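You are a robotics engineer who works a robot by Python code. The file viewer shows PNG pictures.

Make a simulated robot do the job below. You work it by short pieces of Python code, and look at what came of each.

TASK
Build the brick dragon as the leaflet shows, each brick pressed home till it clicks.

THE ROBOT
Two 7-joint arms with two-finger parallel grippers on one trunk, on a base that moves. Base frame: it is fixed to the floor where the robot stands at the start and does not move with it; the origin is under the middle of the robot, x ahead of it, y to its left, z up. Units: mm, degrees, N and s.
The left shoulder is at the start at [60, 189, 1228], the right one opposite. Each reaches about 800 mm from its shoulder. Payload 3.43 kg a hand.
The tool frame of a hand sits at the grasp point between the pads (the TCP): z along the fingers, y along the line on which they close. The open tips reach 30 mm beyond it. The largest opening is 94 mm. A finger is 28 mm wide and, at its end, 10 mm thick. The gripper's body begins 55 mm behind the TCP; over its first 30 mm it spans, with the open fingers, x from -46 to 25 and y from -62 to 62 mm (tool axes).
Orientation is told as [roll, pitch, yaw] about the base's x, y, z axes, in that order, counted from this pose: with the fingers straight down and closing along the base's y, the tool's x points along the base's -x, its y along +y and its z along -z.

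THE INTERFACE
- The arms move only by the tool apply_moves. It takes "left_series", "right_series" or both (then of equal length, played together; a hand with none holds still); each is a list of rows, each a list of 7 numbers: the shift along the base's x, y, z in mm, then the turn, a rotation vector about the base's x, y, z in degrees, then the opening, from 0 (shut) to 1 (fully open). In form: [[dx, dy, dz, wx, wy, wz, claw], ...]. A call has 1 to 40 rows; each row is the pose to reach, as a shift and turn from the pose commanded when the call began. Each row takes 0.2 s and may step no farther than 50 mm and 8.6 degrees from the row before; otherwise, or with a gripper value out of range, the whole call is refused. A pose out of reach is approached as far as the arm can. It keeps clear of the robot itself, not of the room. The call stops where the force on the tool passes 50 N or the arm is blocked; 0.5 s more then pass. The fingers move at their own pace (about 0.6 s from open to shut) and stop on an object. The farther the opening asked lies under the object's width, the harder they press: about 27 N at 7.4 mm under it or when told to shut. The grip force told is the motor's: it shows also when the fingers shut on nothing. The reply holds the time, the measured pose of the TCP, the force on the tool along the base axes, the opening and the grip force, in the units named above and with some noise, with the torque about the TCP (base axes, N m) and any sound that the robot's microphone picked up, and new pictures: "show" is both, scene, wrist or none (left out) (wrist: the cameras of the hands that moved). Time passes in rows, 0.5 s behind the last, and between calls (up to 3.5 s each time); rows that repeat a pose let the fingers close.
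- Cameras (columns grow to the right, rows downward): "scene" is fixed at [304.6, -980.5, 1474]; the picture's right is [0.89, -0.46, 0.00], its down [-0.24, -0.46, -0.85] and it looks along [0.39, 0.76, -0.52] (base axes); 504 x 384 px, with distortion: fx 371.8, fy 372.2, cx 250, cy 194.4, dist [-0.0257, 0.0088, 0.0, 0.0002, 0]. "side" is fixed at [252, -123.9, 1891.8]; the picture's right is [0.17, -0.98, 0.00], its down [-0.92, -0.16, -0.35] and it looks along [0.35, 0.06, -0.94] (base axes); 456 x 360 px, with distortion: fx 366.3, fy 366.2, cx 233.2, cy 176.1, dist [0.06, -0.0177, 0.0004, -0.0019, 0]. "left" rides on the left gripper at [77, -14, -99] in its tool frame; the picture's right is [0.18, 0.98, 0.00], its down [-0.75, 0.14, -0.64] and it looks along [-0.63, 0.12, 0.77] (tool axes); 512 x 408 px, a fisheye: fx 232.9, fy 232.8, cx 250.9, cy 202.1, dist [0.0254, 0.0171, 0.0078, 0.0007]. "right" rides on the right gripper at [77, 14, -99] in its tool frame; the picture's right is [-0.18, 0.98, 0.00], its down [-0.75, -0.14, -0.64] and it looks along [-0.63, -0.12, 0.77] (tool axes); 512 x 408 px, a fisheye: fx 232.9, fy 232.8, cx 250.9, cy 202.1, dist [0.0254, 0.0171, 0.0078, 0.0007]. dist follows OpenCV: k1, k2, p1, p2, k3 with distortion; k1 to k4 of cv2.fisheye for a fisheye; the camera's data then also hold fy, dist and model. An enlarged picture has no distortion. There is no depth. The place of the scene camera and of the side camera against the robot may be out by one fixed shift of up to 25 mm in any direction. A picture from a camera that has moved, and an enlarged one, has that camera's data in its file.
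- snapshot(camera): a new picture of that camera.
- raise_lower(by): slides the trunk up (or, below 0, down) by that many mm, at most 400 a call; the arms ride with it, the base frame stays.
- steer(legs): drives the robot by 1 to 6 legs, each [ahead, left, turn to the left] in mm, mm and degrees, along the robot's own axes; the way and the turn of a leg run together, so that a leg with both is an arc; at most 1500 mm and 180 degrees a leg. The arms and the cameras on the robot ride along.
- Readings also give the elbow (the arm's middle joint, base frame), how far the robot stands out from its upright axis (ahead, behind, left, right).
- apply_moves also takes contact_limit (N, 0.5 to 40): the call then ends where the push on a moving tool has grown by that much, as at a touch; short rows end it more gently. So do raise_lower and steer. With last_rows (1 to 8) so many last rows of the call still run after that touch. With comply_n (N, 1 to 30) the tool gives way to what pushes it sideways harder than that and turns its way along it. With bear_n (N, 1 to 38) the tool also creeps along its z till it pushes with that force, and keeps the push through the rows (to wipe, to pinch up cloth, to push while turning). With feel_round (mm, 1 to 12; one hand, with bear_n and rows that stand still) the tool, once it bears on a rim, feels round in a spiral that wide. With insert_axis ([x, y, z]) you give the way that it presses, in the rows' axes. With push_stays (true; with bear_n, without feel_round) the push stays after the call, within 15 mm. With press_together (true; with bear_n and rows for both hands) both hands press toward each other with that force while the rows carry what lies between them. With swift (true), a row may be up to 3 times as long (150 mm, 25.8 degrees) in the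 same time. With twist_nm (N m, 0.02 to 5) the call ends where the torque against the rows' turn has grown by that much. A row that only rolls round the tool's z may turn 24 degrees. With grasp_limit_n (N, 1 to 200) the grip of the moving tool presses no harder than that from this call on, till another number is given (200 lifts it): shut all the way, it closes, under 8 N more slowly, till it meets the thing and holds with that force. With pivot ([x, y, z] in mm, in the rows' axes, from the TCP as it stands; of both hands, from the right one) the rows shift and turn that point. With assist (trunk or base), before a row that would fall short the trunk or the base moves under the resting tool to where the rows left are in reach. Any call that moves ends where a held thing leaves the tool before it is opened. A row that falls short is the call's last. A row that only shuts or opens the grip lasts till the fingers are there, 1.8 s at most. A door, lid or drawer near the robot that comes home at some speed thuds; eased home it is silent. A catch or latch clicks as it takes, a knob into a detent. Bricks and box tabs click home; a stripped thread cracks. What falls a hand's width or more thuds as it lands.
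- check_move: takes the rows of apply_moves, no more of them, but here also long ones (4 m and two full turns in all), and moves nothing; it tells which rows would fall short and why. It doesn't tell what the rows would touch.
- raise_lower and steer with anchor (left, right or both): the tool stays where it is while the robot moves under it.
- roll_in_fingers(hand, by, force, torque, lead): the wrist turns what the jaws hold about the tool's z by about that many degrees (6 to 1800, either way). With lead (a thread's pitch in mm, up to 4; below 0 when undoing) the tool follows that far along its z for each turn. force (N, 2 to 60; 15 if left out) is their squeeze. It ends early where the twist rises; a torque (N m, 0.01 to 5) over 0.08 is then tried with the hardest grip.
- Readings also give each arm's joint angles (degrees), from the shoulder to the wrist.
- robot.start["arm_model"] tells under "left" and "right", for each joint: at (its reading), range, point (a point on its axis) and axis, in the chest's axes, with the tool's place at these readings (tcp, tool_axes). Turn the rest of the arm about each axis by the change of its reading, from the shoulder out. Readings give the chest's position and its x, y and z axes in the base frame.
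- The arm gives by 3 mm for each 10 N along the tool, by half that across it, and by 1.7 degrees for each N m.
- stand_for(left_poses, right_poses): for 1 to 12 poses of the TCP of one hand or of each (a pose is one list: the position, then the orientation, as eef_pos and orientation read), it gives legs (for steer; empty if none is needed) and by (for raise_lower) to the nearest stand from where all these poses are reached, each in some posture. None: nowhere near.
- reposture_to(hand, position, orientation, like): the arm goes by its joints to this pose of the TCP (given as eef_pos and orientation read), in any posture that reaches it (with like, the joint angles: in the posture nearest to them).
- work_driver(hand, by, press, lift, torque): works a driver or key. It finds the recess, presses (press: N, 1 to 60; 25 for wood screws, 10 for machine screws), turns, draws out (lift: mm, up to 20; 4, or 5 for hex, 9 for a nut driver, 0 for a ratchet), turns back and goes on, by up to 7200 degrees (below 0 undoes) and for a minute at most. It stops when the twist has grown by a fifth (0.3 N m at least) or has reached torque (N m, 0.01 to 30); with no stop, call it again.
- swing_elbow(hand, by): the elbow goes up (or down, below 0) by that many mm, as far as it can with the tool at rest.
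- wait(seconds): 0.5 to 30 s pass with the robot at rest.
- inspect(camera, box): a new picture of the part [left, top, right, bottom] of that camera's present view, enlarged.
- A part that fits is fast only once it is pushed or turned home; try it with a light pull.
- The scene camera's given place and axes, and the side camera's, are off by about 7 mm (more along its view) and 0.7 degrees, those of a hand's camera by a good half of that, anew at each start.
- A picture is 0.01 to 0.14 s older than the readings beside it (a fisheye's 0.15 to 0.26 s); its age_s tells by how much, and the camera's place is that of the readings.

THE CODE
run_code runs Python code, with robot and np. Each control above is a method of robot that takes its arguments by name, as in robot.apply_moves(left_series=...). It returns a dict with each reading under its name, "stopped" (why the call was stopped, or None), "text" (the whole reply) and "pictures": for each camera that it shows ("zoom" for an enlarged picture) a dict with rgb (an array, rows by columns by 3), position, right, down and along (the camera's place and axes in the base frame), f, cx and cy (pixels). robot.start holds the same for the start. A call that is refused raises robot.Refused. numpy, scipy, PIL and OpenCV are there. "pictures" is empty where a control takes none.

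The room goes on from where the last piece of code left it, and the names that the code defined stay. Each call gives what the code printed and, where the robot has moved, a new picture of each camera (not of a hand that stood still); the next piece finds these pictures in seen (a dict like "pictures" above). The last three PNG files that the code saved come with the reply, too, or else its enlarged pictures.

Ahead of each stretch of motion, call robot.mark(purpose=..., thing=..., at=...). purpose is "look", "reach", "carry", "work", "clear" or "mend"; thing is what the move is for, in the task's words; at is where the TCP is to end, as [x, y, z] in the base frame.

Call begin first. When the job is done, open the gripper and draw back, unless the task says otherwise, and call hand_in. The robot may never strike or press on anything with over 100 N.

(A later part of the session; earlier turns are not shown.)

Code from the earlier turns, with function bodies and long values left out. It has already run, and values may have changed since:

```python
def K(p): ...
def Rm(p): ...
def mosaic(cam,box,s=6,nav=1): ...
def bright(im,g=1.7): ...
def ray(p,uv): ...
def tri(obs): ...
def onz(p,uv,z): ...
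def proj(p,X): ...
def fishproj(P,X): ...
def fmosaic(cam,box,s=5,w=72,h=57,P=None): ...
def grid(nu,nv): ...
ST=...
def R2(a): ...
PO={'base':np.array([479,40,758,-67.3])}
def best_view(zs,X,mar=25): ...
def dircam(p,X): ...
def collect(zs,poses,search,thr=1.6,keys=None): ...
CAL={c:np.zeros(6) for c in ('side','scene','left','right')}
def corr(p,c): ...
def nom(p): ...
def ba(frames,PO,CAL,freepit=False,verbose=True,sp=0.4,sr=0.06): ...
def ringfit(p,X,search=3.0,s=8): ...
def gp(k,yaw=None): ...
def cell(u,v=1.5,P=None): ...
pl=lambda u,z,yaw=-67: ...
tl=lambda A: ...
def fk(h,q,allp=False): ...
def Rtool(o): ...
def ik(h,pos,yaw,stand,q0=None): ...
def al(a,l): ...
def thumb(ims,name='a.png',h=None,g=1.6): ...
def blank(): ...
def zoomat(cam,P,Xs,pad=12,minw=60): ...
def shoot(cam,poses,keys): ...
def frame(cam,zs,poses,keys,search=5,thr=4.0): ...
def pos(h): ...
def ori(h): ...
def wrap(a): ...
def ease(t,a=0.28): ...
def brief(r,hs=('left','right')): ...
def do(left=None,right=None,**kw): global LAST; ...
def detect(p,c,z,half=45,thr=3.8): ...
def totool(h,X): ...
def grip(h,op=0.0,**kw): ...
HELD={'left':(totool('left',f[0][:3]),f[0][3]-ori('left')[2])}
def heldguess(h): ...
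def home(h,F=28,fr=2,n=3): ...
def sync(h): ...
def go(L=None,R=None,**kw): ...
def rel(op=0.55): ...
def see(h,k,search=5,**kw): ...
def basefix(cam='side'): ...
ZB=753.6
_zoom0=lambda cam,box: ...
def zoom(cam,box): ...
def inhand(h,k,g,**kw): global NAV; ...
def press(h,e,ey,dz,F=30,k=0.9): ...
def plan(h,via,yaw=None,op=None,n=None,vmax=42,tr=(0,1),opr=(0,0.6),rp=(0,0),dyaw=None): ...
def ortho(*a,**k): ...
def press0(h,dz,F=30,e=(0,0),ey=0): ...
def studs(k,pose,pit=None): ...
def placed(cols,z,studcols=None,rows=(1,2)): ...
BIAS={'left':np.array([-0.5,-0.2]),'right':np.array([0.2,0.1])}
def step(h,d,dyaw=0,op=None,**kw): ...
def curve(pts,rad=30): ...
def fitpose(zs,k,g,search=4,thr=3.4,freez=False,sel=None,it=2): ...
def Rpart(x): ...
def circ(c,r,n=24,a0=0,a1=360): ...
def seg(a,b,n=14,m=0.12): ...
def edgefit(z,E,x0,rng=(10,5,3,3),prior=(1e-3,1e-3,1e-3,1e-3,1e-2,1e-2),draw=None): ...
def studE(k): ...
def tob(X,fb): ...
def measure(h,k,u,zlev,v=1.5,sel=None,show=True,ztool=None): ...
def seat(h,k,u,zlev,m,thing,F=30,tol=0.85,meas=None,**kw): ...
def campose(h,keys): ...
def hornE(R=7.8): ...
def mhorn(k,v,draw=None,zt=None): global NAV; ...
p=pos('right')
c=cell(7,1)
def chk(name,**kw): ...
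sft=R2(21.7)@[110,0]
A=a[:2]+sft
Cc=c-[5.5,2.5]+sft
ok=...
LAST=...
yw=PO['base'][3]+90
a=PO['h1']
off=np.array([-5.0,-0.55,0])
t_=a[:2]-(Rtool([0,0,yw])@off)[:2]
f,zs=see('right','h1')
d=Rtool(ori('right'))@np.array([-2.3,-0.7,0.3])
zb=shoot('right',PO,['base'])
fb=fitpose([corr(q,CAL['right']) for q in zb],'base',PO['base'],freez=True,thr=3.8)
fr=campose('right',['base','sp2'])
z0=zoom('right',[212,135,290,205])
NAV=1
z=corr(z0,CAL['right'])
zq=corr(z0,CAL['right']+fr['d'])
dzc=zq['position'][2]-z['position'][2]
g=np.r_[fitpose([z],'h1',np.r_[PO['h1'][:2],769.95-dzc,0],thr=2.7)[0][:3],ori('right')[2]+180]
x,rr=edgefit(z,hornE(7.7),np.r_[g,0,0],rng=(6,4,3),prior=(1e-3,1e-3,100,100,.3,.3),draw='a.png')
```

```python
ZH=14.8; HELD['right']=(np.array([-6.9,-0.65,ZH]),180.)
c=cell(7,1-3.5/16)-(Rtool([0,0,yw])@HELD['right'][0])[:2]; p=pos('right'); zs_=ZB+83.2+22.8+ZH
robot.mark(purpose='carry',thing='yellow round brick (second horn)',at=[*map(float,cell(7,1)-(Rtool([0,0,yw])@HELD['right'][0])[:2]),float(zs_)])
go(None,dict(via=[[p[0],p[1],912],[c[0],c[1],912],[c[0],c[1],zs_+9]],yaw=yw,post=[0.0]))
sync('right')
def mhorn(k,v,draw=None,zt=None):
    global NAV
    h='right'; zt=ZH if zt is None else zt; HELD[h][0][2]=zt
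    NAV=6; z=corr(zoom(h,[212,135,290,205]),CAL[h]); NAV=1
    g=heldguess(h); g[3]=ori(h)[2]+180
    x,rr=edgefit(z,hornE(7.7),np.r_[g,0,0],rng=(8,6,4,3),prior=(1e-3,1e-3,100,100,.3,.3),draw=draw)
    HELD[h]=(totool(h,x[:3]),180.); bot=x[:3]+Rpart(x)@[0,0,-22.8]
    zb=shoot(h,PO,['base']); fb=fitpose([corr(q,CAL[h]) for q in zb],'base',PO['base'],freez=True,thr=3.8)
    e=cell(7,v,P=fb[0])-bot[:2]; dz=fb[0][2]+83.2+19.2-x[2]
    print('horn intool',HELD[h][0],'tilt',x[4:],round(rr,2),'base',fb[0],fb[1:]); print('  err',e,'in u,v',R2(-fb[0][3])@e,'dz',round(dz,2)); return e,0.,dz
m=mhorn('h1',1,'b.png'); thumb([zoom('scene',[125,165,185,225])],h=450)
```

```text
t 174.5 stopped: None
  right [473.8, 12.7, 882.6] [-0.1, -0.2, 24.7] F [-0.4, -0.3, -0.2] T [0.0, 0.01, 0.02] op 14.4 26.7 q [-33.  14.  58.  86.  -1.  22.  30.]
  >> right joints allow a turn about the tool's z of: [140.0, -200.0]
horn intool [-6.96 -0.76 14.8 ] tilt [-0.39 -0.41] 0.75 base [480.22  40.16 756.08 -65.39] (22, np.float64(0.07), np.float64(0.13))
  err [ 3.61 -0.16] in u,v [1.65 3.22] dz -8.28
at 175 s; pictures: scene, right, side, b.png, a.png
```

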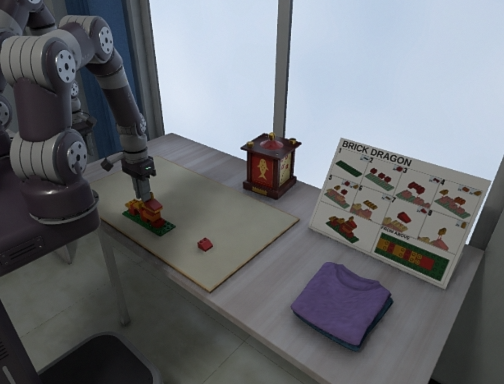

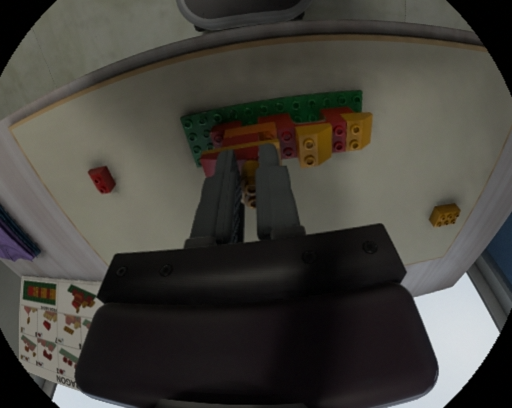

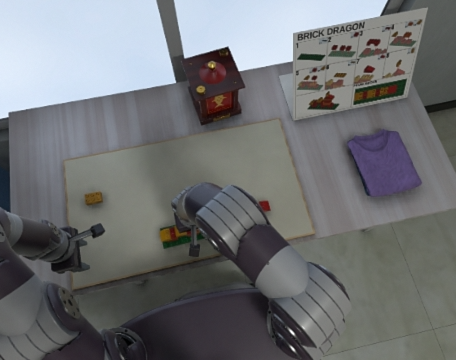

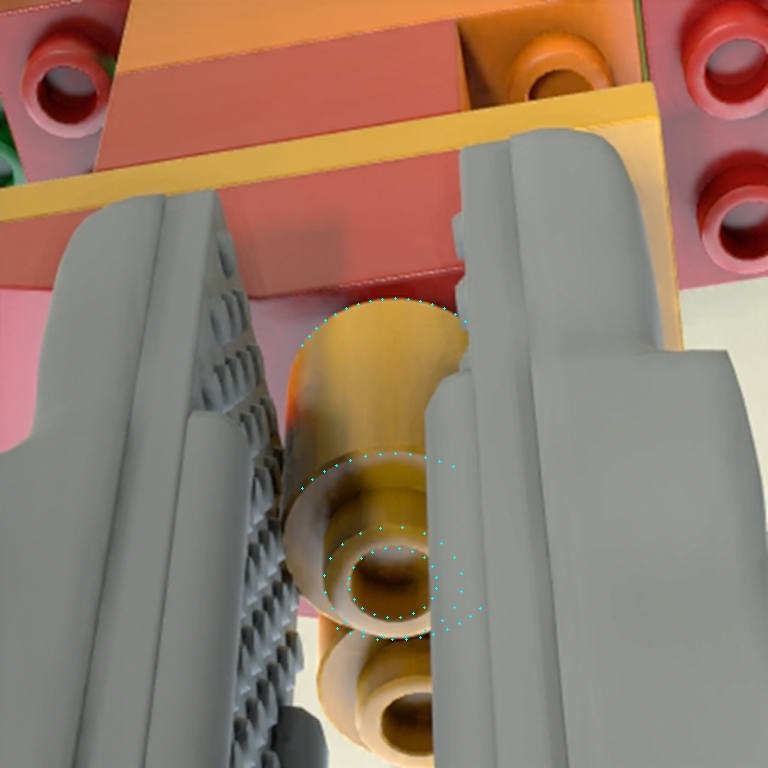

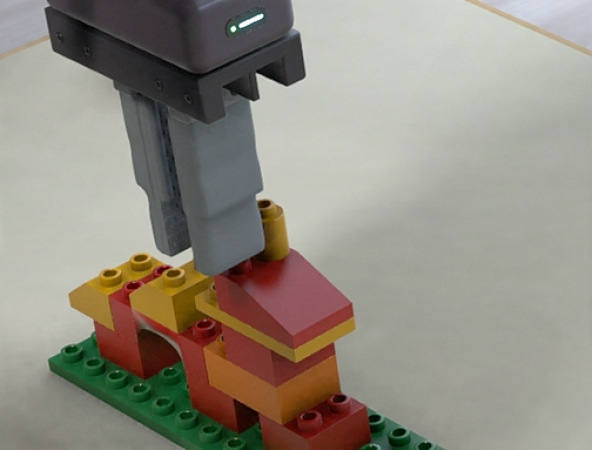

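```python
BIAS['right']=np.array([0.,0.])
m=seat('right','h1',7,83.2,m,'yellow round brick (second horn)',F=20,tol=0.75,meas=lambda:mhorn('h1',1))
thumb([zoom('right',[205,115,305,215]),zoom('scene',[125,165,185,225])],h=450)
```

```text
t 175.4 stopped: None
  right [479.1, 11.7, 877.9] [-0.1, -0.2, 24.7] F [0.1, 0.1, -1.1] T [-0.02, 0.01, 0.0] op 14.4 27.0 q [-32.  15.  58.  85.  -1.  22.  30.]
  >> right joints allow a turn about the tool's z of: [140.0, -200.0]
horn intool [-6.92 -0.74 14.8 ] tilt [-0.41 -0.28] 0.62 base [480.36  39.8  758.13 -65.21] (22, np.float64(0.09), np.float64(0.16))
  err [-0.57  0.07] in u,v [-0.31 -0.49] dz -4.16
t 177.5 stopped: stopped in row 8 (right hand): the force on the tool changed by as much as was asked; the commanded pose now lies on the row's line, as far along as the tool got
  right [478.0, 12.0, 874.2] [-0.1, -0.3, 24.7] F [0.1, 0.0, 1.7] T [0.01, -0.03, -0.02] op 14.4 27.2 q [-32.  16.  58.  85.  -1.  21.  30.]
  >> right joints allow a turn about the tool's z of: [140.0, -200.0]
  >> heard: click
  >> stopped in row 8 (right hand): the force on the tool changed by as much as was asked; the commanded pose now lies on the row's line, as far along as the tool got
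horn intool [-7.27 -0.92 14.8 ] tilt [-1.6  -0.99] 0.82 base [481.13  40.35 757.1  -65.31] (23, np.float64(0.09), np.float64(0.12))
  err [ 0.01 -0.14] in u,v [ 0.14 -0.05] dz 0.07
at 178 s; pictures: scene, right, side, a.png
```

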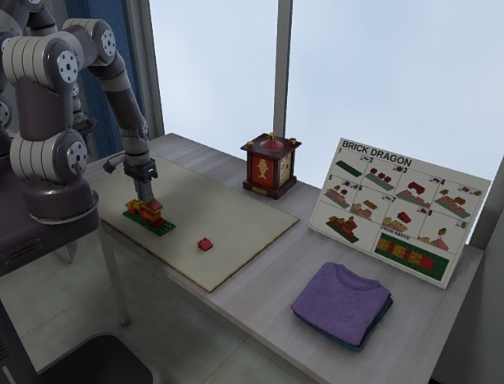

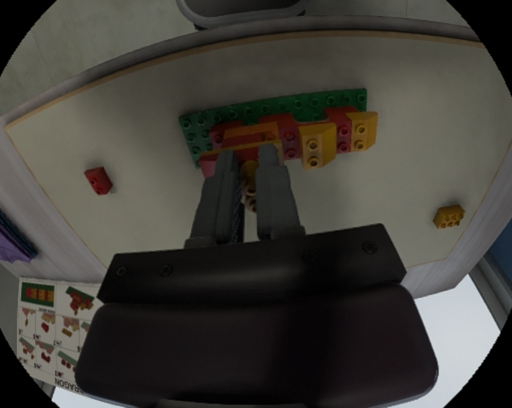

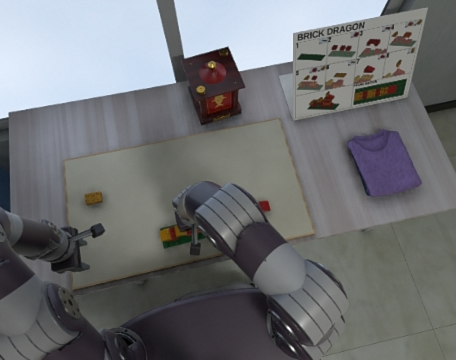

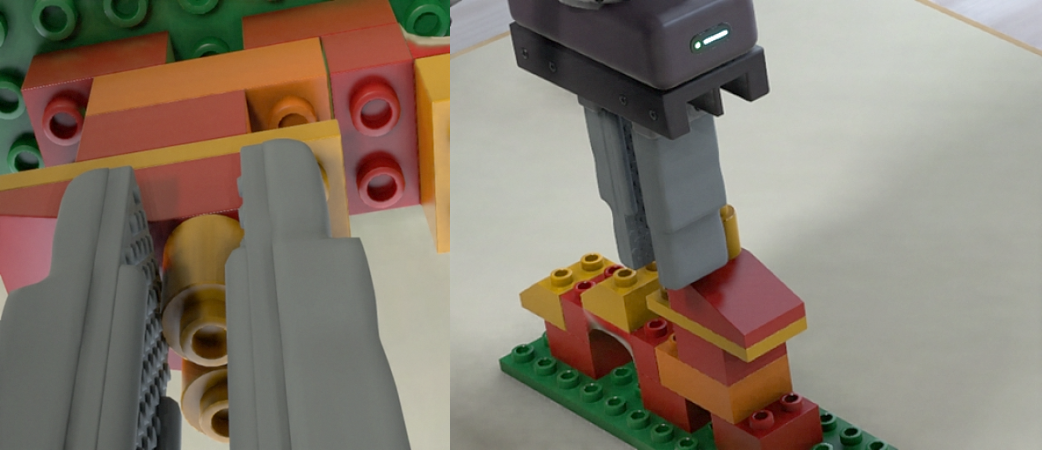

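```python
p=pos('right')
robot.mark(purpose='clear',thing='brick dragon',at=[540,-130,980])
go(None,dict(pre=rel(0.45),via=[[p[0],p[1],945],[540,-130,980]],op=1.0,opr=(0.3,0.9)))
placed([7],102.4)
for cam in('side','scene'):
    zs=shoot(cam,PO,['base']); zc=[corr(z,CAL[cam]) for z in zs]; f=fitpose(zc,'base',PO['base'],thr=4.0); print(cam,f)
    out=[]
    for s_,X in zip(ST['base'],studs('base',f[0])):
        if s_[2]>0:
            z=best_view(zc,X,12); r=z and ringfit(z,X,2.0)
            if r and r[1]>3.3: out.append((int(s_[0]+5.5),int(s_[1]+1.5),float(s_[2]),round(float(np.linalg.norm(r[0]-X)),2)))
    print(out)
NAV=3; a_=zoom('scene',[115,180,185,240]); b_=zoom('side',[150,203,232,258]); NAV=1
thumb([a_,b_],h=560)
```

```text
t 180.1 stopped: None
  right [540.8, -131.5, 978.0] [0.2, -0.1, 24.6] F [0.1, 0.4, -0.4] T [-0.03, -0.04, 0.0] op 94.2 0.1 q [ -4.  -6.  52. 103.   0.  30.   0.]
  >> right joints allow a turn about the tool's z of: [170.0, -170.0]
side (array([481.31,  40.19, 757.18, -65.26]), 25, np.float64(0.11), np.float64(0.37))
[(1, 1, 38.4, 0.08), (1, 2, 38.4, 0.07), (2, 1, 38.4, 0.08), (2, 2, 38.4, 0.07), (4, 1, 57.6, 0.12), (4, 2, 57.6, 0.1), (5, 1, 38.4, 0.22), (5, 2, 38.4, 0.1), (6, 1, 64.0, 0.26), (6, 2, 64.0, 0.17), (7, 1, 102.4, 0.37), (7, 2, 102.4, 0.35)]
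scene (array([481.06,  40.19, 757.18, -65.2 ]), 21, np.float64(0.15), np.float64(0.44))
[(1, 1, 38.4, 0.1), (1, 2, 38.4, 0.15), (2, 1, 38.4, 0.12), (4, 1, 57.6, 0.15), (4, 2, 57.6, 0.08), (5, 1, 38.4, 0.27), (7, 1, 102.4, 0.44), (7, 2, 102.4, 0.33)]
at 180 s; pictures: scene, right, side, a.png
```

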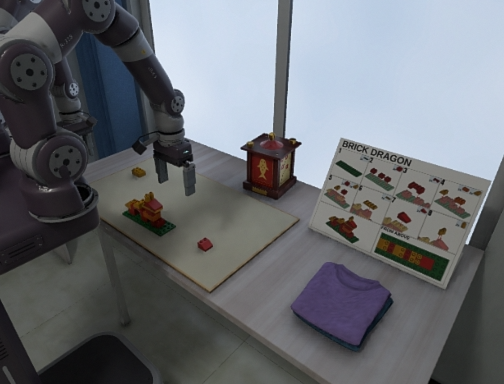

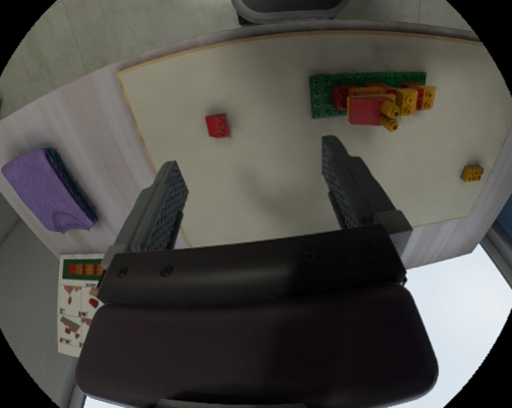

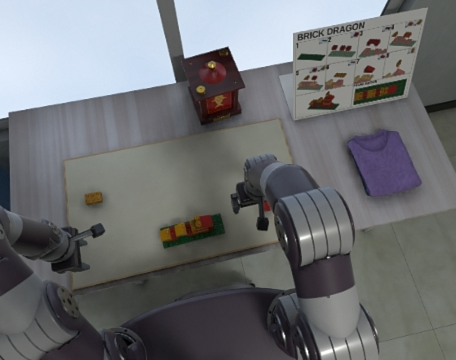

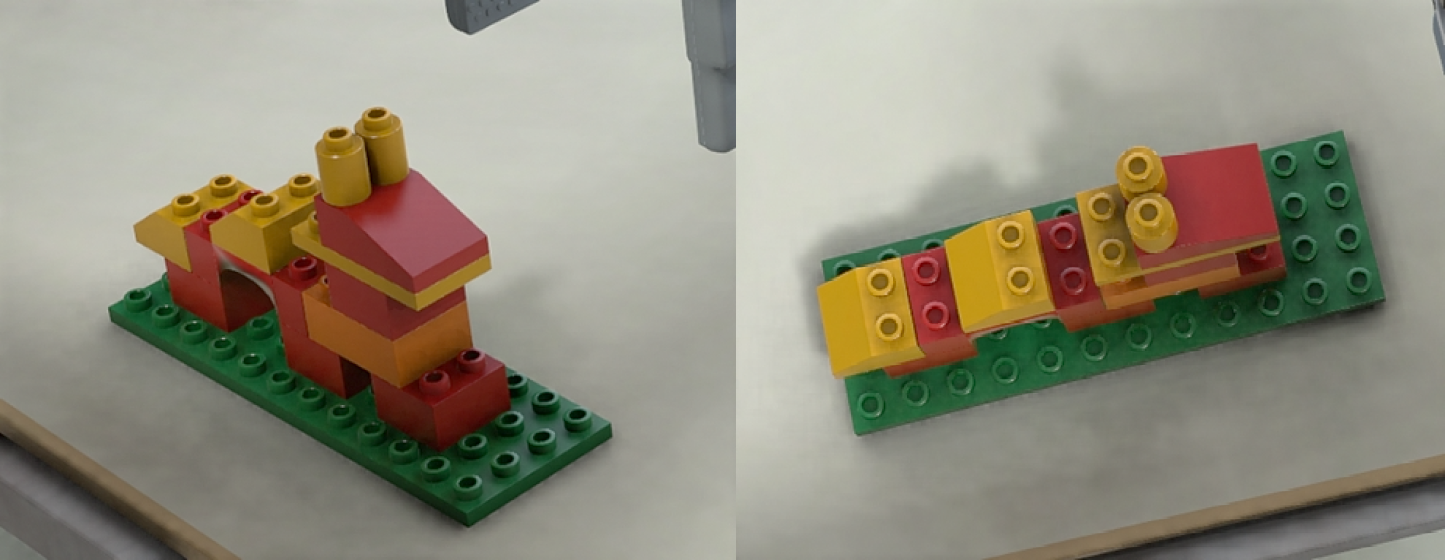

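Request:
hand_in()

```text
Handed in.
```

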